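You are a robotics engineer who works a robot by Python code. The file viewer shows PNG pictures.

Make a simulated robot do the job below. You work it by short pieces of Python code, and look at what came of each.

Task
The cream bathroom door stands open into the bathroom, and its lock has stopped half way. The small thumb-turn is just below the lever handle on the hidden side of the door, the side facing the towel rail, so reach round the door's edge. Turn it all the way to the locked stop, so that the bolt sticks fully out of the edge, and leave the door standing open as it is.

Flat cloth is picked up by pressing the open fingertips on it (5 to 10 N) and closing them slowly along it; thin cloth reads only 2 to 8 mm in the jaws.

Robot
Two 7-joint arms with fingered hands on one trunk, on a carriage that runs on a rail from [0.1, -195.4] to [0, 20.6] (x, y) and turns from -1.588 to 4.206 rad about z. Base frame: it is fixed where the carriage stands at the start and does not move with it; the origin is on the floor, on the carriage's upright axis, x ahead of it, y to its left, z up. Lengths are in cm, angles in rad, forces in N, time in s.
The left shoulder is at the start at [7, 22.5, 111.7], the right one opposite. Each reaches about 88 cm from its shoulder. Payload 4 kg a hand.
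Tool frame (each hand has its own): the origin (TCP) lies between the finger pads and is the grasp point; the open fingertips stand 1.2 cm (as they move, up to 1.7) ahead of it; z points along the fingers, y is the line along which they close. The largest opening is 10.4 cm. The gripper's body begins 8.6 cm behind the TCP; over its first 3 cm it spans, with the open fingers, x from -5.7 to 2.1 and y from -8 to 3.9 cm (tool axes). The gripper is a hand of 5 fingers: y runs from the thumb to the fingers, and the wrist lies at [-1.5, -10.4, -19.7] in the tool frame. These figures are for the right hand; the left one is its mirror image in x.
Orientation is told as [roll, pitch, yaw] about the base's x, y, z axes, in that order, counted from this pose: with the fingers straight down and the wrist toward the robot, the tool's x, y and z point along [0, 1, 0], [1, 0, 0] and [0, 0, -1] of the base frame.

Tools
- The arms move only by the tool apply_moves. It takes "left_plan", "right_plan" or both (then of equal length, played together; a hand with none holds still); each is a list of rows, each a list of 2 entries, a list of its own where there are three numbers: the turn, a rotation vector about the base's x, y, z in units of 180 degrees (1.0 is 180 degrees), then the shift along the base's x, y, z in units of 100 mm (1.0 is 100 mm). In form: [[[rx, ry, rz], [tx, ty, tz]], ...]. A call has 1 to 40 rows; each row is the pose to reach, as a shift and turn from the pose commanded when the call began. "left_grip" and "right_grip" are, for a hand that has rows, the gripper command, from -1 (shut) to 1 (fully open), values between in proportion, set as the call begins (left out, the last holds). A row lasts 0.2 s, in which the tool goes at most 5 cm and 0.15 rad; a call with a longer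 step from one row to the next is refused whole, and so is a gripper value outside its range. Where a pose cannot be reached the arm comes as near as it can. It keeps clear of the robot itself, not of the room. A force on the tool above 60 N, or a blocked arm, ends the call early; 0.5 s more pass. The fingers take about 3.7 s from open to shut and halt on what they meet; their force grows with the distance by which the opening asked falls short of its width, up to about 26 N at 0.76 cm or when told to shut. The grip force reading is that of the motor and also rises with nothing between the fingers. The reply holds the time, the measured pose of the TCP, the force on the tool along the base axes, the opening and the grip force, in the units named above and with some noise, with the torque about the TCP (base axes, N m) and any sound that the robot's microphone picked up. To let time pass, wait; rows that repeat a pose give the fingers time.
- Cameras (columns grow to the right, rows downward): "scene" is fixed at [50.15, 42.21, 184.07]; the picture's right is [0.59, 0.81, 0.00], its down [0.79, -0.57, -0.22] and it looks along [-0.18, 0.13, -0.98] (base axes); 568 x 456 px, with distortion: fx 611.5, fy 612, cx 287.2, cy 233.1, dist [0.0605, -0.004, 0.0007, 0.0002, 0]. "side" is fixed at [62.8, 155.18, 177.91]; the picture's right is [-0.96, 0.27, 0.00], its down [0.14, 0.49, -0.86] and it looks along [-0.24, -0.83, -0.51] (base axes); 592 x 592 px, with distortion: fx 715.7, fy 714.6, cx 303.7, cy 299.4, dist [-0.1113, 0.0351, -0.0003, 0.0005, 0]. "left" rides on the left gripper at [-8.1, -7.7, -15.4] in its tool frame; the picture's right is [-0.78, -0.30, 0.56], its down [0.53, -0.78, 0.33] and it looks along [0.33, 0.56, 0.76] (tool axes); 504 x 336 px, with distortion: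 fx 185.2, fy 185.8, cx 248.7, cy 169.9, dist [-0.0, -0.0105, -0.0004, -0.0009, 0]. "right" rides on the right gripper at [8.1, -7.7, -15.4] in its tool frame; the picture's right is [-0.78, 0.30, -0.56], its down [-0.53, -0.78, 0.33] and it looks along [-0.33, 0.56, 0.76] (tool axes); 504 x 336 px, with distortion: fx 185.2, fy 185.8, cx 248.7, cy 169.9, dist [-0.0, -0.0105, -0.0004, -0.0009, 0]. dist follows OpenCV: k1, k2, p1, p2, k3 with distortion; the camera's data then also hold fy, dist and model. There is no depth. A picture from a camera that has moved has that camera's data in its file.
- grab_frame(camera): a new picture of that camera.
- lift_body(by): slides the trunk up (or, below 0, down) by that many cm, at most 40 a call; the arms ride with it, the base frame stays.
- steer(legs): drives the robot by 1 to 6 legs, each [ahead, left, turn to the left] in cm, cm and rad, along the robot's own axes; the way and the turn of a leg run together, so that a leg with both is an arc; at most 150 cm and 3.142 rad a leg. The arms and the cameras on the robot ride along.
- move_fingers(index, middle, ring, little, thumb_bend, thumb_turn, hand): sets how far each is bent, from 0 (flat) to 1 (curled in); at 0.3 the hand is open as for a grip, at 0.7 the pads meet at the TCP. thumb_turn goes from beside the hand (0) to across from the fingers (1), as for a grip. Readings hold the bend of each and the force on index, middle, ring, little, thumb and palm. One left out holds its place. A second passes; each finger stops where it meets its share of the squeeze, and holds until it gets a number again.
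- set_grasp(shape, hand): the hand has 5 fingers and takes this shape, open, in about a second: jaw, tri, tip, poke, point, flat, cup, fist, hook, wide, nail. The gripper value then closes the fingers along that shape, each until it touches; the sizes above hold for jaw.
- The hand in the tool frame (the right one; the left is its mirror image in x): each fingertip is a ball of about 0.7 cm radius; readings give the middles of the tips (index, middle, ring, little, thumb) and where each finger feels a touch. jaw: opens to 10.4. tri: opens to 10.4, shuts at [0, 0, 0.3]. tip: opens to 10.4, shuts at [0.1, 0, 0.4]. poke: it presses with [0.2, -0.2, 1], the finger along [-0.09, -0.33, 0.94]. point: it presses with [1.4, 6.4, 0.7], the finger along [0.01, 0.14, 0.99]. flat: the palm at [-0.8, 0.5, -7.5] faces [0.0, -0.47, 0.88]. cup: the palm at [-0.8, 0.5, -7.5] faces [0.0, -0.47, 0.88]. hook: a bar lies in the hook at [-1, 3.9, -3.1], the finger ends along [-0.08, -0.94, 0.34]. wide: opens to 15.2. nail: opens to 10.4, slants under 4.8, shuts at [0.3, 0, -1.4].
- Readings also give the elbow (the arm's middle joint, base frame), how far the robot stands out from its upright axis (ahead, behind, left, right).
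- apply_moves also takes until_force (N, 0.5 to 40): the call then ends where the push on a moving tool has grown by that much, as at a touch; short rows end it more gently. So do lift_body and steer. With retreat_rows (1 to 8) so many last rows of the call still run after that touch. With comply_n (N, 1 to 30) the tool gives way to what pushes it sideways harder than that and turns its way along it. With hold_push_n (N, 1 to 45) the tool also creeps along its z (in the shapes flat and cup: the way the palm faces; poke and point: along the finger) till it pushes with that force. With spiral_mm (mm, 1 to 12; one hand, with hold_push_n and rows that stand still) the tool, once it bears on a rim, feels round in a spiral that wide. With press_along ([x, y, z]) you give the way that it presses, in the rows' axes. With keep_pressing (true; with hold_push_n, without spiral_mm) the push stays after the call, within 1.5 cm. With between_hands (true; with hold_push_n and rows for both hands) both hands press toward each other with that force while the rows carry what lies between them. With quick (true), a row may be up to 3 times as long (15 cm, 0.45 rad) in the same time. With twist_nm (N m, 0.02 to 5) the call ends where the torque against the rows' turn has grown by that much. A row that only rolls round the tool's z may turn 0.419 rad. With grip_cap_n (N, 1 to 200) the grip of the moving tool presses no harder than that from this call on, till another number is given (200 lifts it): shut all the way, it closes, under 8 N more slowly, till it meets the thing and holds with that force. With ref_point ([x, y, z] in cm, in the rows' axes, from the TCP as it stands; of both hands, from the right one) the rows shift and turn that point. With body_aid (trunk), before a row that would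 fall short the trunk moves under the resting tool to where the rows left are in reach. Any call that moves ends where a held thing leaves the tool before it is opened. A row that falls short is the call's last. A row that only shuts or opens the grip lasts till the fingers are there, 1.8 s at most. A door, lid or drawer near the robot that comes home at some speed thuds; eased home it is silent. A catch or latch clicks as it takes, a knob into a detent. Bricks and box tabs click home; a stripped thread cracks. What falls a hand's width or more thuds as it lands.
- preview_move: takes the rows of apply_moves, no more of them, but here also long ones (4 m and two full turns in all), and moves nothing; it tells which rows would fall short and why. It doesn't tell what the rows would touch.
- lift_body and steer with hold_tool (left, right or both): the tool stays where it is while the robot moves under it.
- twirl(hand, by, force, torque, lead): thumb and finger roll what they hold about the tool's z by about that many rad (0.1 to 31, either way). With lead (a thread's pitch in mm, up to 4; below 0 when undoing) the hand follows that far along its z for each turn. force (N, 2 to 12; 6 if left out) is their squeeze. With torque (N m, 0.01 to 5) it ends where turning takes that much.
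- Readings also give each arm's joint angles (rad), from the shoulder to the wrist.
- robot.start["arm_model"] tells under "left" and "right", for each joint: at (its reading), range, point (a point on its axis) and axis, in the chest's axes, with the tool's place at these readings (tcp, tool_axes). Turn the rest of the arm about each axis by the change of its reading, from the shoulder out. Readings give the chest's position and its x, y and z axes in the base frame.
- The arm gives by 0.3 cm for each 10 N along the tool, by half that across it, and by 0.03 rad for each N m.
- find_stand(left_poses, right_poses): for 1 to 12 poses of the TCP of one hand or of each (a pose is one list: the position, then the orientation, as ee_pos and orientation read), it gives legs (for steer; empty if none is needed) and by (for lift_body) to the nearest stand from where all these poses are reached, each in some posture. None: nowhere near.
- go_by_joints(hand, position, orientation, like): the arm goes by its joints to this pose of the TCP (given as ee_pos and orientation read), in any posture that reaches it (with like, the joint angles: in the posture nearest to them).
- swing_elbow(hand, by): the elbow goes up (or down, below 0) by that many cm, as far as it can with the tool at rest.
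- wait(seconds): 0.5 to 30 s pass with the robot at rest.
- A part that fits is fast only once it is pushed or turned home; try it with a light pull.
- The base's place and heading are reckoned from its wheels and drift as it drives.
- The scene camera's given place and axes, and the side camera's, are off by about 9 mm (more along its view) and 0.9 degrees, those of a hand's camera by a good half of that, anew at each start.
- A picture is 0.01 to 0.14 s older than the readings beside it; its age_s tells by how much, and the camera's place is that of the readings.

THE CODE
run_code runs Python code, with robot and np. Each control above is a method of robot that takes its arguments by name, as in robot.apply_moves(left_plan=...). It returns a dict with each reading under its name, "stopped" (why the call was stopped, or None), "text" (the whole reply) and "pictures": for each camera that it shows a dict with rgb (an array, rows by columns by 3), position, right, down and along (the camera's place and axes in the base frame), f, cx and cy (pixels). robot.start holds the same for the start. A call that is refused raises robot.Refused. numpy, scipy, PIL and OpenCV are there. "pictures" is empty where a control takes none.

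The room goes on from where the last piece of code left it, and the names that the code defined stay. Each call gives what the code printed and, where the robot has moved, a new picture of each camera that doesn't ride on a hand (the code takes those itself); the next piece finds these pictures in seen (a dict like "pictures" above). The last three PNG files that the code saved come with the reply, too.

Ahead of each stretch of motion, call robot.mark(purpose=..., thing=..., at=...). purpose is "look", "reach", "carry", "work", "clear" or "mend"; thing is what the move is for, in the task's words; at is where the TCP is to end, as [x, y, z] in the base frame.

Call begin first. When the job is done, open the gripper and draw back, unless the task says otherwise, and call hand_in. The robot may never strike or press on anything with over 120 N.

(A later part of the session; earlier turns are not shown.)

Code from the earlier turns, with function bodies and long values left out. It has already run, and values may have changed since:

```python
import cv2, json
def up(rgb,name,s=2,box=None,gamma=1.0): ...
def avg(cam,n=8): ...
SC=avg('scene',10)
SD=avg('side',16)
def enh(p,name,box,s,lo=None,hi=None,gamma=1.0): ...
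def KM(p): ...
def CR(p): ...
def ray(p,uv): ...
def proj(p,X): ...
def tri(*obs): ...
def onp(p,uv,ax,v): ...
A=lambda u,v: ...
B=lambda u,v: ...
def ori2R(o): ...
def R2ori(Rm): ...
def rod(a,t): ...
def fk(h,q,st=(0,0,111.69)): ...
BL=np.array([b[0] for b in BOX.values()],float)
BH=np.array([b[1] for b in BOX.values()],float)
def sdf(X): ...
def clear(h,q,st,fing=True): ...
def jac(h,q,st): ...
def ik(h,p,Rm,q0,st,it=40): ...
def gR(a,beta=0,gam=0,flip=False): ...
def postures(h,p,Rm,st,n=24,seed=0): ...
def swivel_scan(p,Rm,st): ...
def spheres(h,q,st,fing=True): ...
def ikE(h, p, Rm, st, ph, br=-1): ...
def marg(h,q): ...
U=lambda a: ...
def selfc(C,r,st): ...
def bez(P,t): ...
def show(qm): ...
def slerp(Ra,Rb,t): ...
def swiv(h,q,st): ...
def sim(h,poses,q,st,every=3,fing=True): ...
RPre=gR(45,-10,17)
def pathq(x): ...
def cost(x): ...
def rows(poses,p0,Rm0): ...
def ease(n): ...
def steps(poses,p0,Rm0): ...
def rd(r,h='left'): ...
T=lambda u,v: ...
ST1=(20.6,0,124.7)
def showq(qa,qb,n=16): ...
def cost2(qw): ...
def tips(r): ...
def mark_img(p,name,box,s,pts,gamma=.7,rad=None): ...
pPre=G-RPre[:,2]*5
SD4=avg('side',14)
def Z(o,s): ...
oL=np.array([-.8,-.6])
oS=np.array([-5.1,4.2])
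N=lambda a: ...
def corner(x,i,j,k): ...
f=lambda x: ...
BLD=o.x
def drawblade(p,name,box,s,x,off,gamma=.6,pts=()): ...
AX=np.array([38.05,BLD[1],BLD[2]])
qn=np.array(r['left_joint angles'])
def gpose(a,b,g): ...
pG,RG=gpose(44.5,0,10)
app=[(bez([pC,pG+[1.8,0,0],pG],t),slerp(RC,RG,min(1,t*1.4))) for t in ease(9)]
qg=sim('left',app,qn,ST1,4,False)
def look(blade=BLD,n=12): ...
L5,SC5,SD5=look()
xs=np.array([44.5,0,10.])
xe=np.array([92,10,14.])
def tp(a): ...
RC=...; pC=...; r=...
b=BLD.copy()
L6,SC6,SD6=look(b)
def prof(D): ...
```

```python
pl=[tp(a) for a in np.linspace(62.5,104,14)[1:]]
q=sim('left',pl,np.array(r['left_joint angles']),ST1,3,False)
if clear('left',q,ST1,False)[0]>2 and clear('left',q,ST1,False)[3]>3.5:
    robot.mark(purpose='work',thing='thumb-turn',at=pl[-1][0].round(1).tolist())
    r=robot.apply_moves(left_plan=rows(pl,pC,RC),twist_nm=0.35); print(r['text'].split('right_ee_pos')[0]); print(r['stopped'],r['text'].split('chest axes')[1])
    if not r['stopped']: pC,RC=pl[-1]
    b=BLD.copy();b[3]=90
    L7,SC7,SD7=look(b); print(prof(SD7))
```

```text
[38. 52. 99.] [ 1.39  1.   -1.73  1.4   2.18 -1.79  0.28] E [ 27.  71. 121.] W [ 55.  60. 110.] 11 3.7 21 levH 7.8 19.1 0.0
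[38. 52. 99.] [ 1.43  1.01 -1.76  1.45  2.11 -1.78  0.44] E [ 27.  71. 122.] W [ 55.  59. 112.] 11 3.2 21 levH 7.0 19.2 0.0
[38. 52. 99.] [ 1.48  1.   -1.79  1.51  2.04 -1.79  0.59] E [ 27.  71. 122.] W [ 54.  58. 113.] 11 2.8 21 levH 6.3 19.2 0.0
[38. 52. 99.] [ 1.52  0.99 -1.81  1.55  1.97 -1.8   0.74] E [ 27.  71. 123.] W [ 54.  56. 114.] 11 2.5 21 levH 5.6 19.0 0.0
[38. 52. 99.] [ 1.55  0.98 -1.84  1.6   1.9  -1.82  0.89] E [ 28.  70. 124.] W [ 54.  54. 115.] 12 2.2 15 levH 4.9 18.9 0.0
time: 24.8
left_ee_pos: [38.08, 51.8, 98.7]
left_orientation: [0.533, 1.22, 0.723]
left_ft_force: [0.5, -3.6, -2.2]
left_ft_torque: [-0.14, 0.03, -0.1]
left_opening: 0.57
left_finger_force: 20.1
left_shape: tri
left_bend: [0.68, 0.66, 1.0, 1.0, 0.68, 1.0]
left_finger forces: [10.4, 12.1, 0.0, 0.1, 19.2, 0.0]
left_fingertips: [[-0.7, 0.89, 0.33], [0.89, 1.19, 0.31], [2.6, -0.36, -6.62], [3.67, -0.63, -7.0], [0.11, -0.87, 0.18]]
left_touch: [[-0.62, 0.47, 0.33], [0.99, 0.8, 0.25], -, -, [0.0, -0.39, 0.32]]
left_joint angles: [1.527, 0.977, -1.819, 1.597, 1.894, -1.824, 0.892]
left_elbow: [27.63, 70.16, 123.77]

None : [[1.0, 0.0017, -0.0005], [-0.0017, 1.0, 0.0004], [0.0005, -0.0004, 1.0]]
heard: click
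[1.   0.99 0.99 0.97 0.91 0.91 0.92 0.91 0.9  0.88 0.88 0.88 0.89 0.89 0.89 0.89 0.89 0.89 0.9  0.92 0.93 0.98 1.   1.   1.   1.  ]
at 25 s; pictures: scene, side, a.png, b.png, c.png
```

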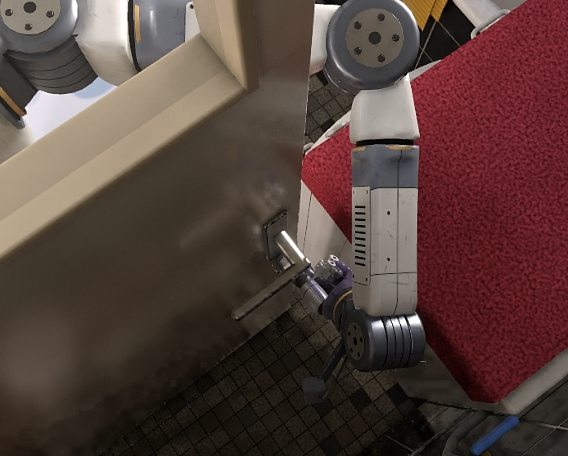

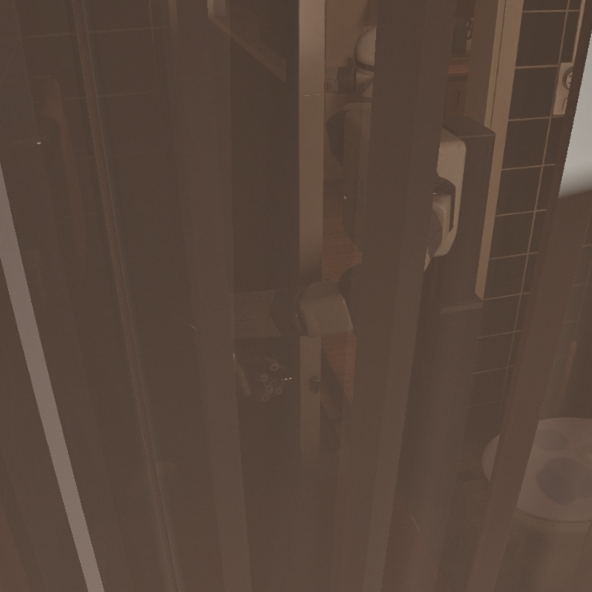

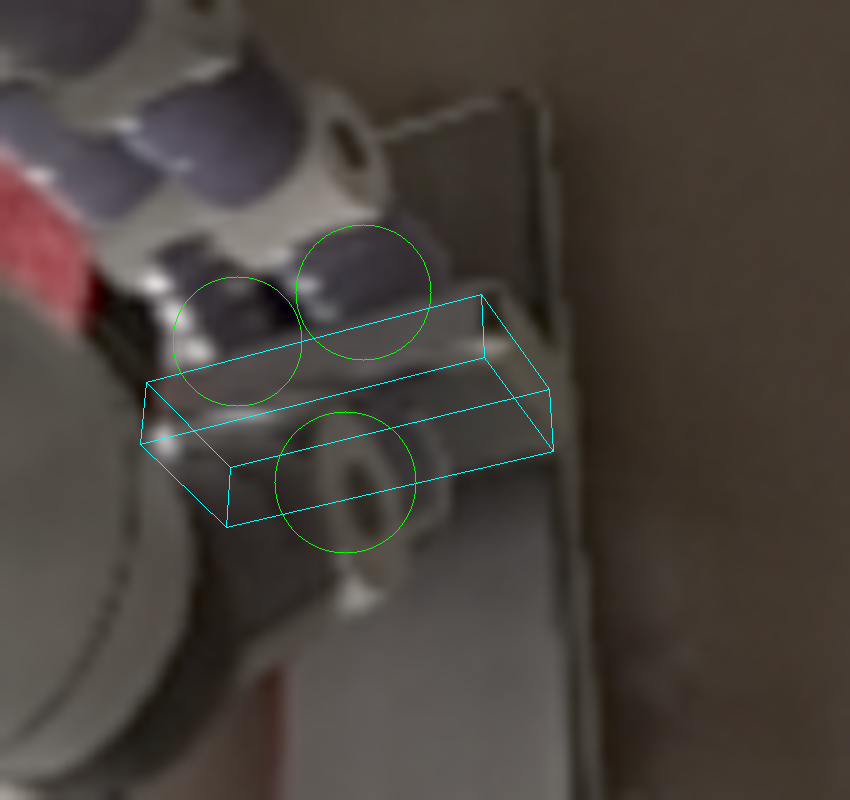

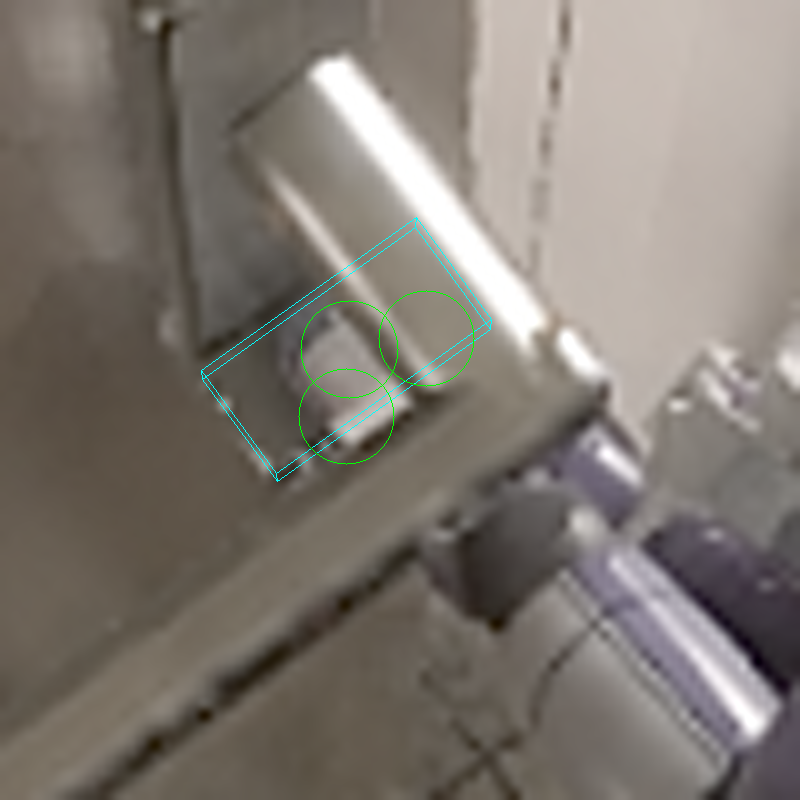

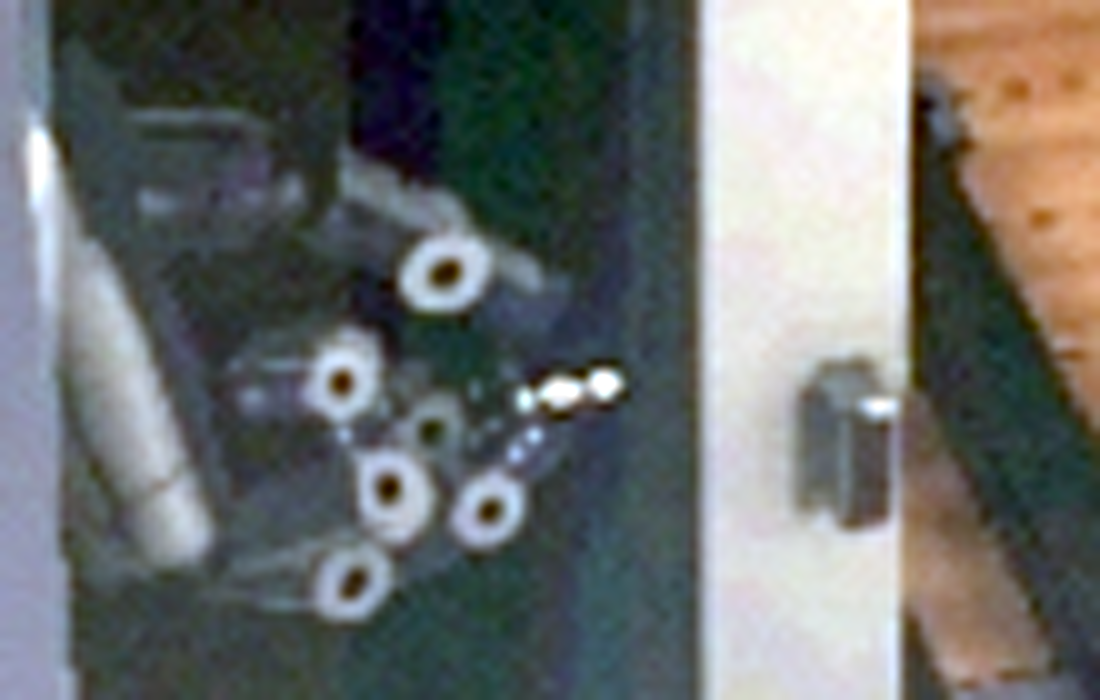

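```python
a7=Z((215,165),10)
e=[onp(L7,a7(*uv)-oL,0,38.35) for uv in [(162,440),(505,345)]];print(e,np.degrees(np.arctan2(e[0][1]-e[1][1],-(e[0][2]-e[1][2]))))
e=[onp(L7,a7(*uv)-oL,0,36.5) for uv in [(545,110),(592,790)]];print('plate edge',e,np.degrees(np.arctan2(e[0][1]-e[1][1],-(e[0][2]-e[1][2]))))
pOut=np.array([47,66,104.]);ROut=gR(65,35,35)
out=[(bez([pC,pC+[9,0,1],pOut],t),slerp(RC,ROut,t**1.15)) for t in ease(14)]
print(steps(out,pC,RC))
q=sim('left',out,np.array(r['left_joint angles']),ST1,1,False)
tp_=np.array([[-.95,1.6,.45],[.87,1.7,.4],[0,-1.6,.3]])
for p,Rm in out[:4]: print((p+tp_@Rm.T).round(1).tolist())
print(robot.preview_move(left_plan=rows(out,pC,RC))['text'])
enh(L7,'l.png',(0,0,504,336),3,0,255,.6)
```

```text
[array([38.35 , 53.418, 98.96 ]), array([38.35 , 49.682, 98.866])] 91.44055503241377
plate edge [array([36.5  , 49.732, 94.387]), array([ 36.5  ,  49.765, 102.377])] -0.2354652037382194
(np.float64(1.9085411232445166), 0.09663375167231457)
[39. 52. 99.] [ 1.53  0.97 -1.81  1.58  1.9  -1.83  0.88] E [ 28.  70. 123.] W [ 54.  54. 115.] 11 2.4 21 levH 5.2 18.8 0.0
[40. 52. 99.] [ 1.53  0.97 -1.8   1.54  1.92 -1.82  0.85] E [ 28.  70. 123.] W [ 55.  55. 115.] 10 2.5 21 levH 5.7 18.8 0.0
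[41. 52. 99.] [ 1.52  0.98 -1.78  1.5   1.94 -1.8   0.81] E [ 28.  70. 123.] W [ 55.  56. 115.] 10 2.7 21 levH 6.4 18.9 0.0
[42. 53. 99.] [ 1.52  0.98 -1.76  1.45  1.96 -1.78  0.76] E [ 27.  70. 123.] W [ 56.  58. 116.] 9 3.2 21 levH 7.1 18.9 0.0
[ 43.  53. 100.] [ 1.51  1.   -1.74  1.39  2.   -1.77  0.7 ] E [ 27.  71. 123.] W [ 57.  60. 116.] 9 3.8 21 levH 7.5 19.1 0.0
[ 44.  54. 100.] [ 1.49  1.01 -1.72  1.33  2.04 -1.75  0.63] E [ 27.  71. 123.] W [ 57.  63. 116.] 8 4.9 21 levH 7.9 19.2 0.0
[ 45.  55. 101.] [ 1.48  1.03 -1.69  1.27  2.09 -1.74  0.56] E [ 26.  71. 123.] W [ 57.  66. 116.] 8 6.2 21 levH 8.5 19.4 0.0
[ 46.  57. 101.] [ 1.46  1.05 -1.67  1.2   2.14 -1.74  0.48] E [ 25.  72. 122.] W [ 57.  69. 116.] 8 7.8 21 levH 8.9 19.6 0.0
[ 46.  58. 102.] [ 1.44  1.07 -1.65  1.12  2.2  -1.75  0.4 ] E [ 25.  72. 122.] W [ 56.  72. 116.] 7 9.3 3 door 9.3 19.8 0.0
[ 47.  60. 102.] [ 1.42  1.08 -1.62  1.04  2.26 -1.77  0.32] E [ 25.  72. 122.] W [ 56.  76. 116.] 7 9.5 3 door 9.5 19.9 0.0
[ 47.  62. 103.] [ 1.4   1.08 -1.6   0.95  2.32 -1.8   0.25] E [ 24.  72. 122.] W [ 55.  79. 115.] 8 9.6 3 door 9.6 20.0 0.0
[ 47.  64. 103.] [ 1.38  1.08 -1.59  0.86  2.36 -1.83  0.19] E [ 24.  72. 121.] W [ 55.  81. 115.] 8 9.6 3 door 9.6 19.9 0.0
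[ 47.  65. 104.] [ 1.36  1.07 -1.58  0.78  2.4  -1.87  0.13] E [ 25.  72. 121.] W [ 54.  83. 115.] 8 9.5 3 door 9.5 19.9 0.0
[ 47.  66. 104.] [ 1.35  1.06 -1.57  0.71  2.42 -1.9   0.1 ] E [ 25.  72. 121.] W [ 54.  85. 114.] 8 9.3 3 door 9.3 19.7 0.0
[[38.9, 51.2, 97.0], [38.5, 53.0, 97.2], [38.0, 51.4, 100.2]]
[[39.8, 51.2, 97.2], [39.4, 53.0, 97.3], [38.8, 51.5, 100.4]]
[[40.9, 51.4, 97.4], [40.5, 53.1, 97.5], [39.8, 51.8, 100.5]]
[[42.0, 51.7, 97.7], [41.6, 53.5, 97.6], [40.9, 52.3, 100.8]]
every row is in reach
left fingertips at the last pose, as now bent (base frame): [[47.6, 65.0, 103.7], [47.0, 65.8, 102.5], [50.0, 72.5, 103.8], [49.6, 73.5, 103.3], [46.3, 66.2, 104.6]]
at 25 s; pictures: scene, side, l.png
```

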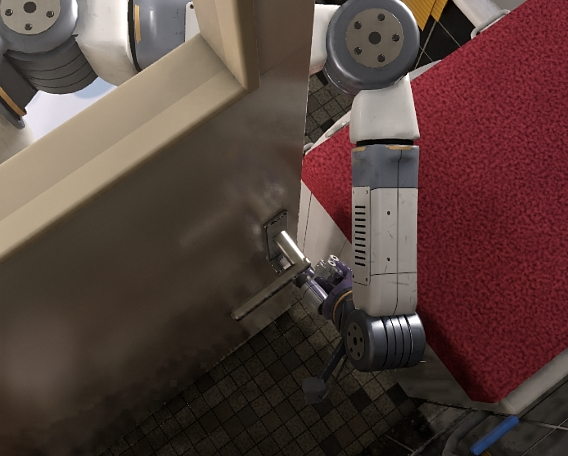

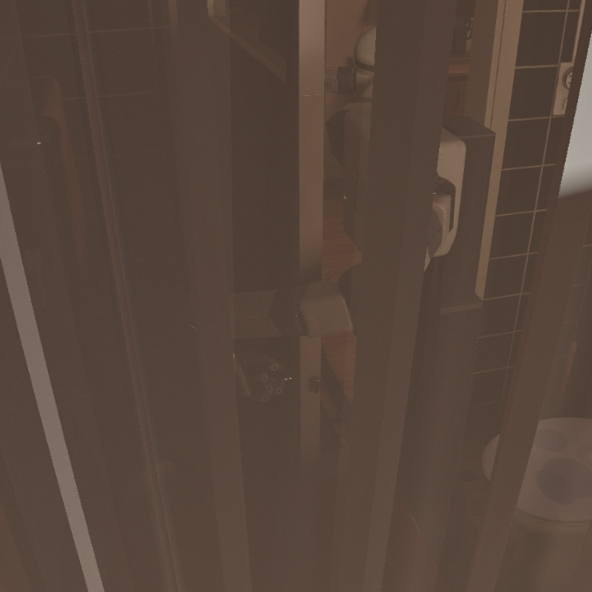

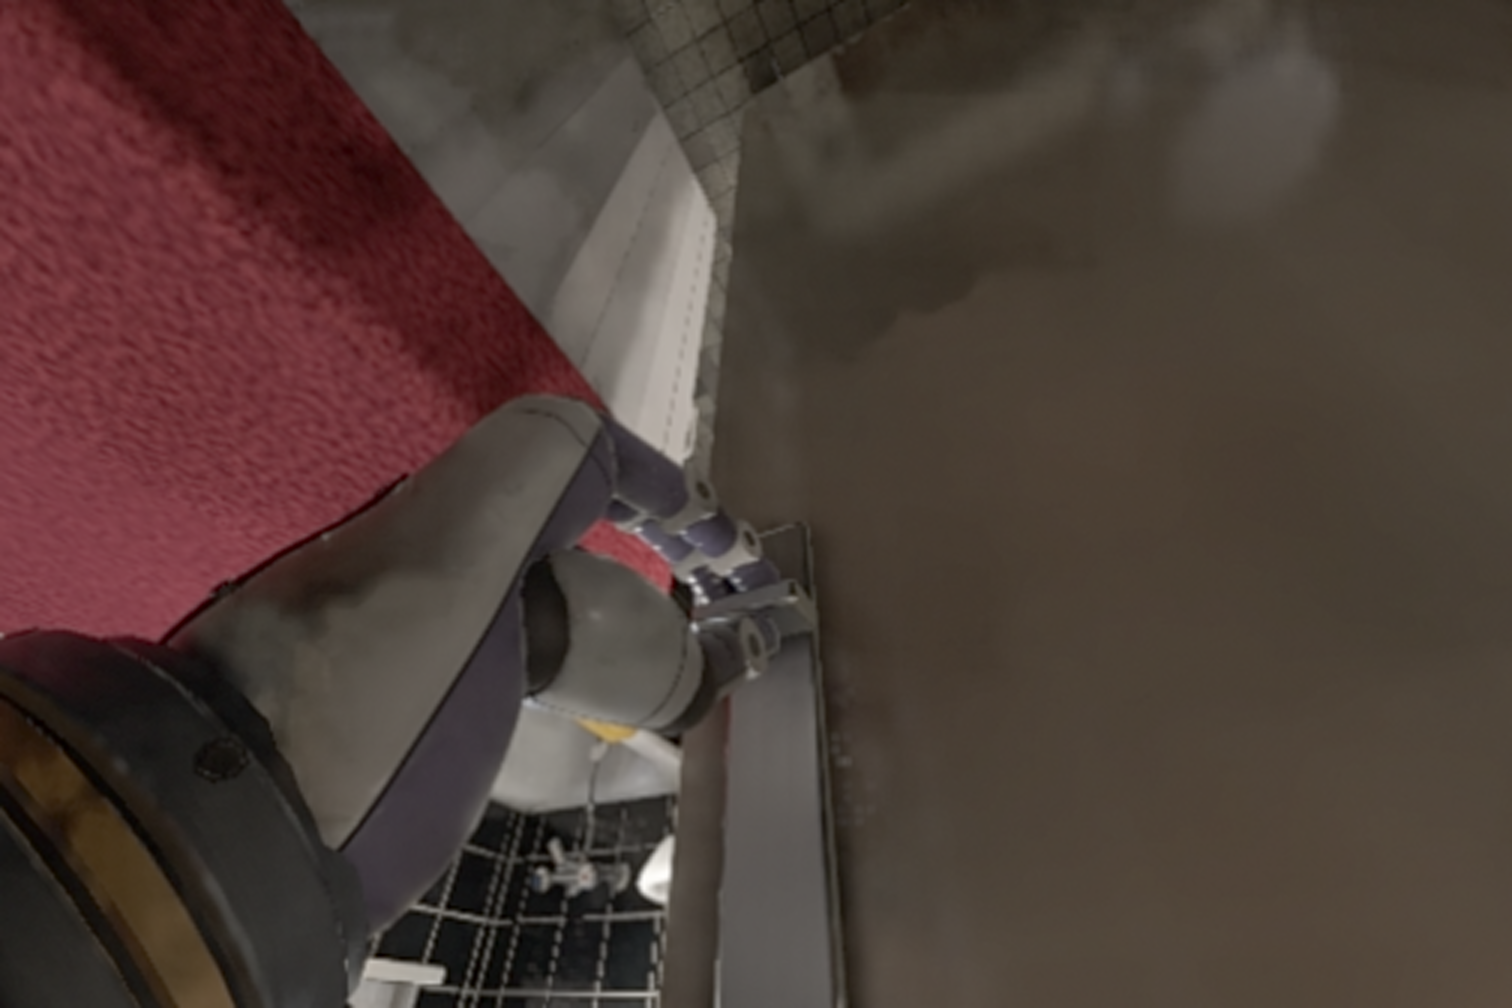

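```python
robot.mark(purpose='clear',thing='thumb-turn',at=pOut.tolist())
r=robot.apply_moves(left_plan=[[[0,0,0],[0,0,0]]],left_grip=-0.67); rd(r); print(r['text'].split('chest axes')[1])
if max(r['left_finger forces'])<2 and not r['stopped']:
    r=robot.apply_moves(left_plan=rows(out,pC,RC),left_grip=0.7); rd(r); print(r['text'].split('chest axes')[1])
L8=avg('left',8);SC8=avg('scene',8);SD8=avg('side',16)
enh(L8,'l.png',(0,0,504,336),3,0,255,.6)
b=BLD.copy();b[3]=90;drawblade(SC8,'b.png',(250,225,330,305),10,b,oS)
enh(SD8,'c.png',(230,340,340,410),10,gamma=.7)
for D in (SD,SD7,SD8): print(prof(D))
g=lambda S:S['rgbf'].mean(2)[200:335,220:296].astype(np.float32)
print('door shift px',cv2.phaseCorrelate(g(SC),g(SC8)))
```

```text
t 27.0 stopped None
   ee_pos [38.06, 51.78, 98.69]
   orientation [0.533, 1.222, 0.719]
   ft_force [0.8, -0.1, -1.0]
   ft_torque [0.0, 0.0, -0.01]
   opening 1.78
   finger_force 0.0
   finger forces [0.0, 0.1, 0.1, 0.1, 0.0, 0.0]
   bend [0.63, 0.63, 0.97, 0.99, 0.63, 1.0]
   fingertips [[-0.94, 1.59, 0.37], [0.88, 1.56, 0.52], [2.53, -0.55, -5.94], [3.68, -0.68, -6.69], [0.21, -1.64, 0.26]]
   joint angles [1.527, 0.976, -1.819, 1.595, 1.895, -1.824, 0.888]
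   elbow [27.46, 70.18, 123.77]
   [-0.02, 20.44, 0.001] [-0.02, 20.4, 124.99] {}
: [[1.0, 0.0017, 0.0], [-0.0017, 1.0, 0.0], [0.0, 0.0, 1.0]]
t 30.3 stopped None
   ee_pos [47.05, 66.07, 103.98]
   orientation [-1.292, 0.832, -0.539]
   ft_force [-0.6, 0.2, 0.1]
   ft_torque [0.0, -0.01, 0.0]
   opening 8.91
   finger_force 0.1
   finger forces [0.0, 0.0, 0.1, 0.0, 0.1, 0.0]
   bend [0.36, 0.36, 0.95, 0.96, 0.36, 0.98]
   fingertips [[-0.88, 4.99, 0.4], [0.91, 5.11, 0.45], [2.5, -0.63, -5.53], [3.66, -0.84, -6.17], [0.05, -5.18, 0.36]]
   joint angles [1.337, 1.056, -1.545, 0.696, 2.412, -1.906, 0.091]
   elbow [24.64, 71.75, 120.65]
   [-0.02, 20.44, 0.001] [-0.02, 20.44, 124.91] {}
: [[1.0, 0.0017, 0.0001], [-0.0017, 1.0, -0.0001], [-0.0001, 0.0001, 1.0]]
[1.01 1.   1.   0.97 0.9  0.92 1.01 0.88 0.87 0.87 0.87 0.87 0.87 0.87 0.87 0.88 0.87 0.88 0.94 1.   1.   1.   1.   1.   1.   1.  ]
[1.   0.99 0.99 0.97 0.91 0.91 0.92 0.91 0.9  0.88 0.88 0.88 0.89 0.89 0.89 0.89 0.89 0.89 0.9  0.92 0.93 0.98 1.   1.   1.   1.  ]
[1.02 1.01 0.99 0.96 0.96 1.   1.01 1.01 1.01 1.01 1.   0.98 0.96 0.97 0.99 1.   1.   1.   1.   1.   1.   1.   1.   1.   1.   1.  ]
door shift px ((-0.15919649610344067, 0.11798091193740845), 0.7202570773054052)
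at 30 s; pictures: scene, side, l.png, b.png, c.png
```

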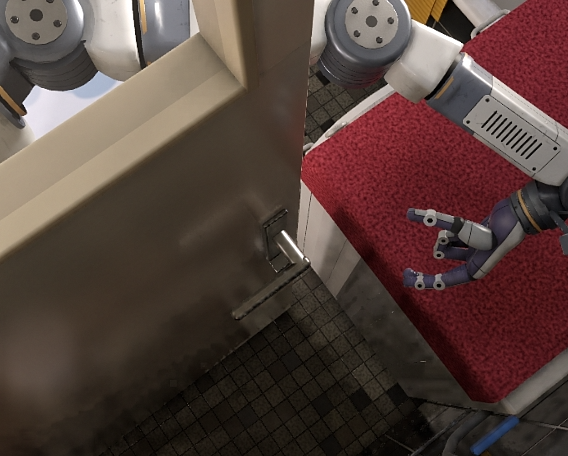

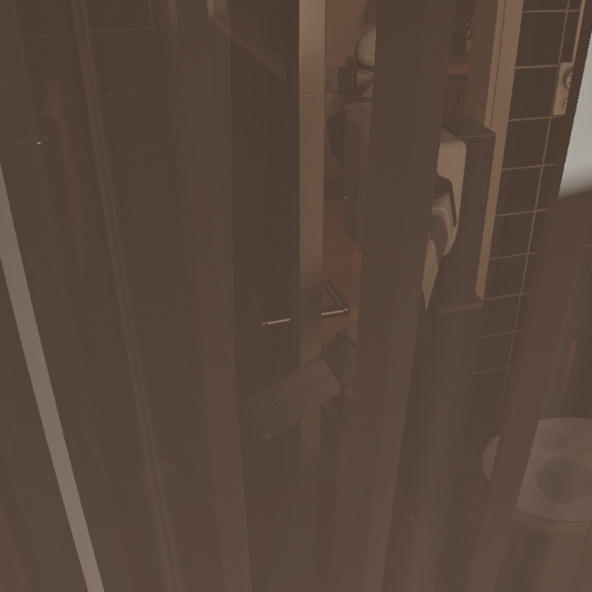

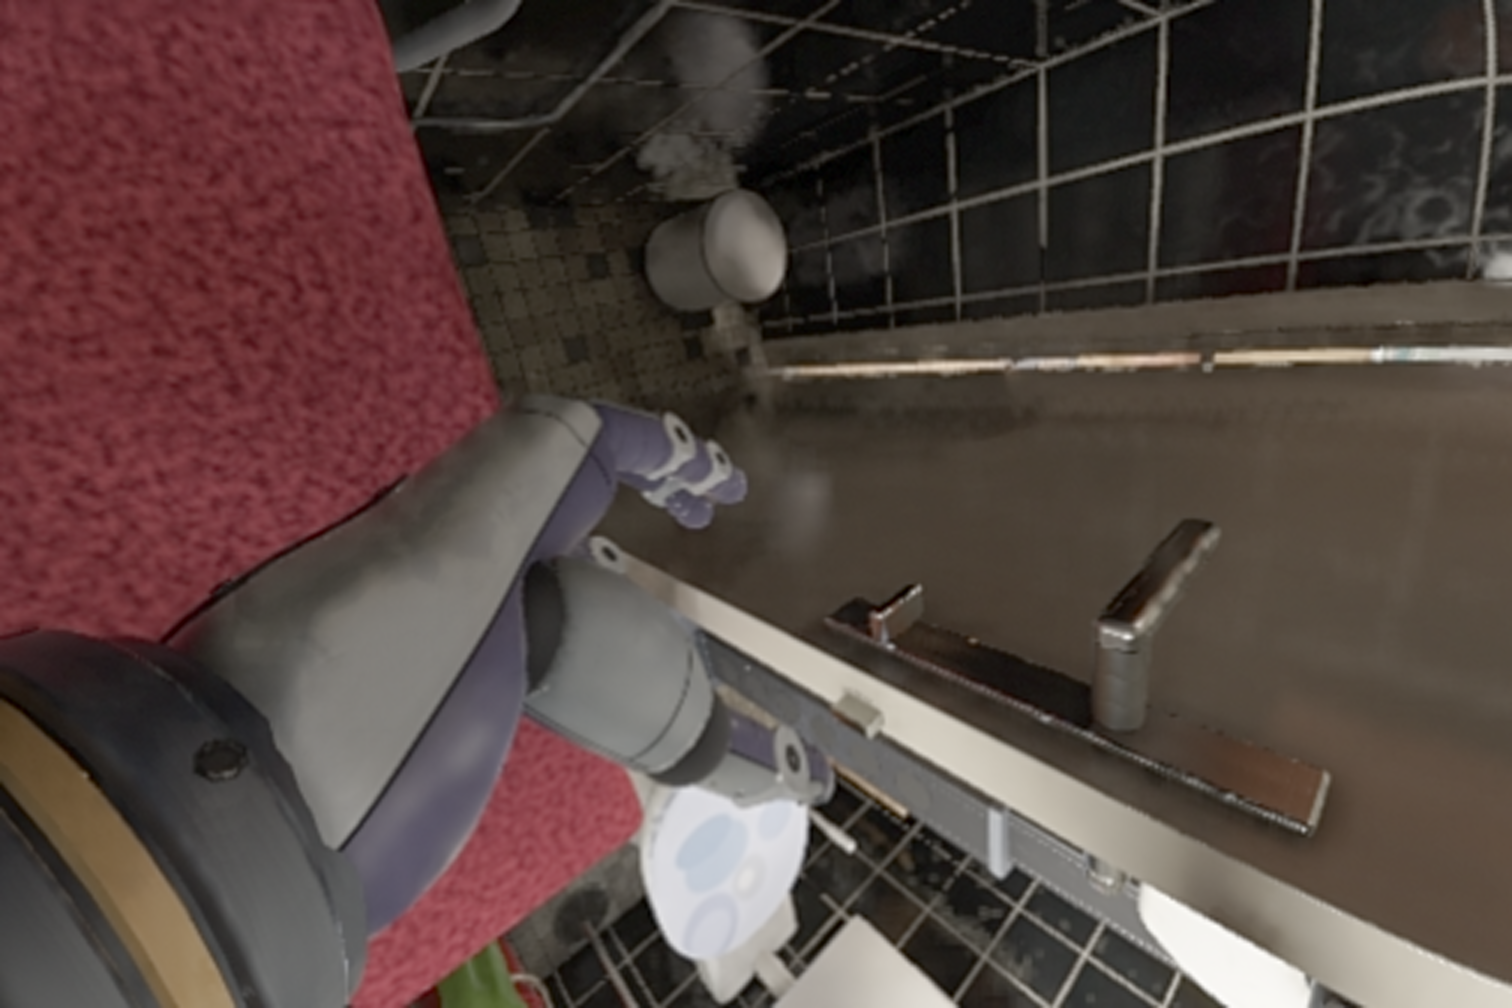

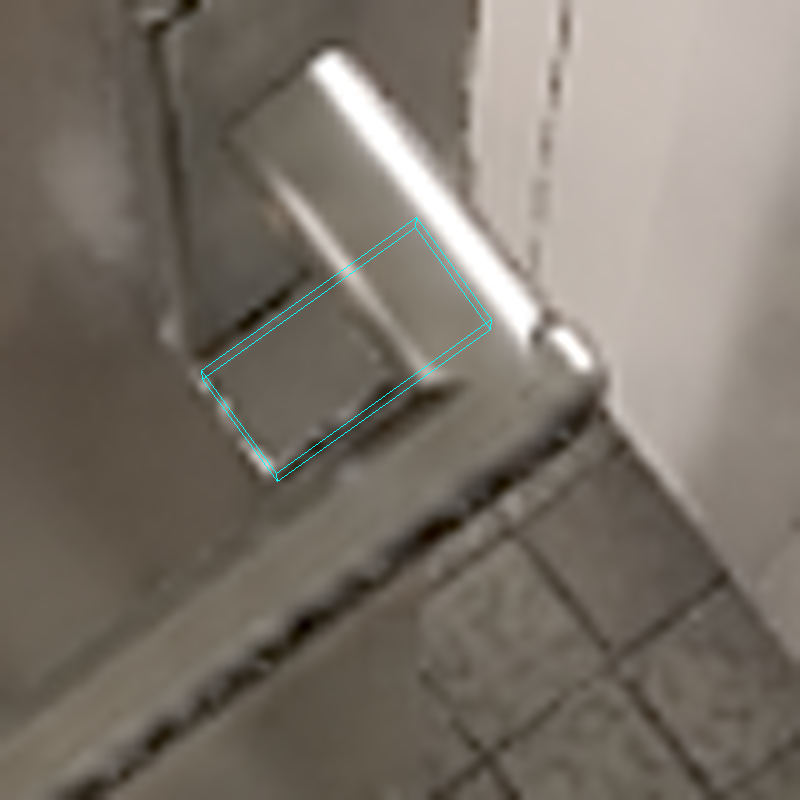

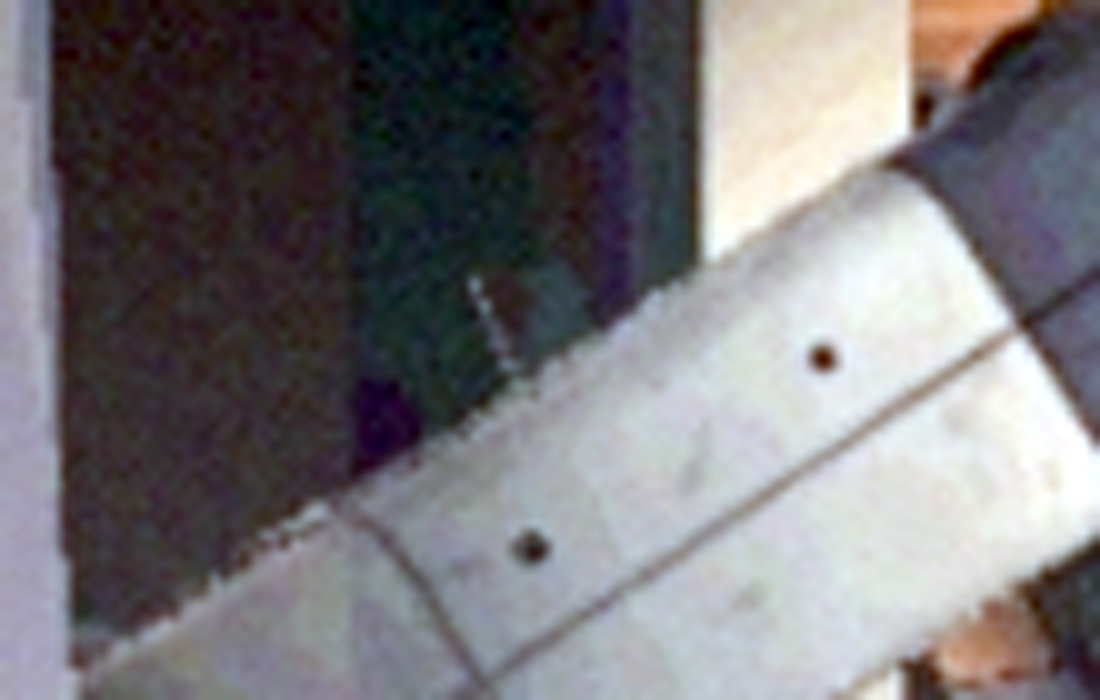

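```python
b=BLD.copy();b[3]=90;b[0]-=.1
drawblade(L8,'a.png',(265,180,325,255),14,b,oL); enh(L8,'b.png',(265,180,325,255),14,0,255,.6)
print([onp(L8,np.array(T(*uv))-oL,0,38.3) for uv in [(878,615),(918,586)]],[onp(L8,np.array(T(*uv))-oL,0,36.5) for uv in [(885,645),(1305,830)]])
```

```text
[array([38.3  , 53.802, 98.75 ]), array([38.3  , 49.872, 98.724])] [array([36.5  , 53.971, 99.178]), array([ 36.5  ,  54.094, 117.164])]
at 30 s; pictures: a.png, b.png
```

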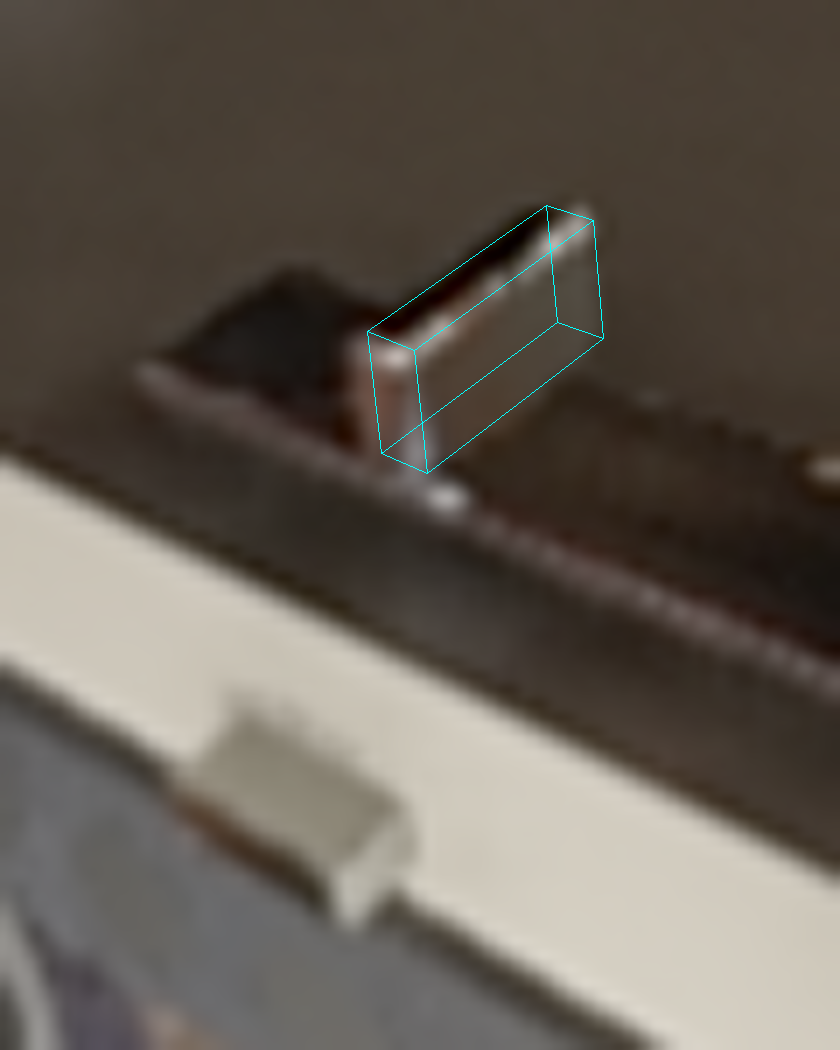

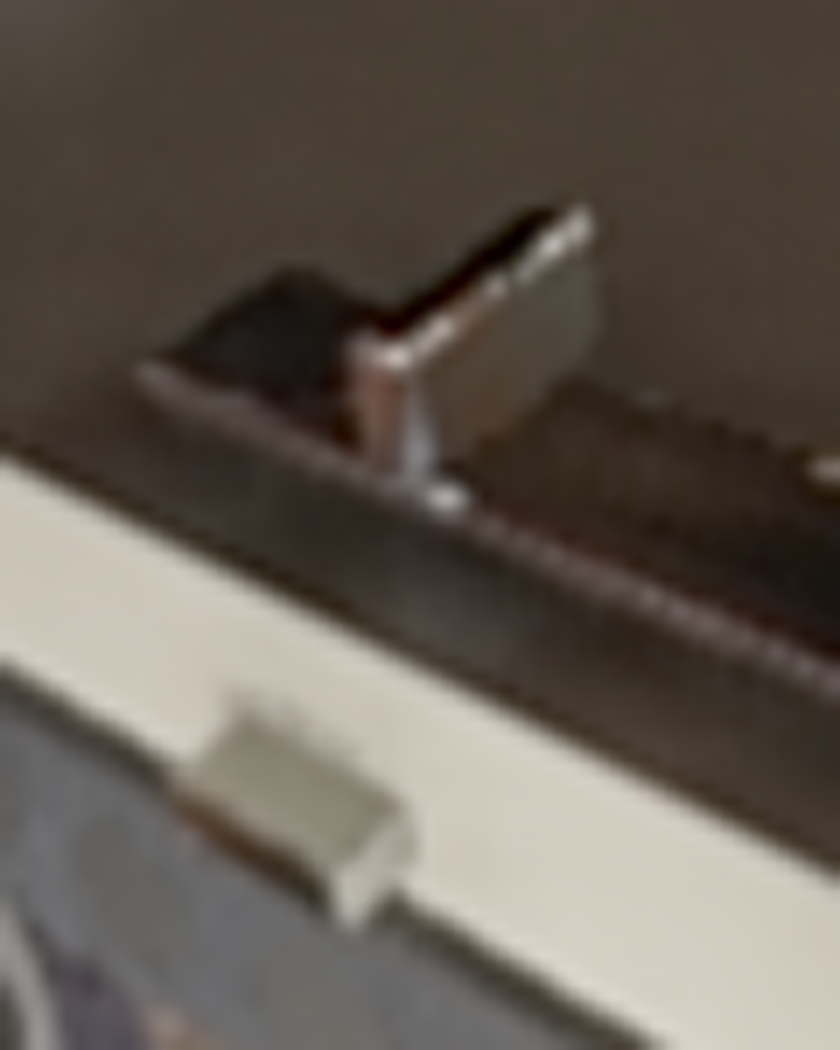

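Request:
hand_in()

```text
Handed in.
```

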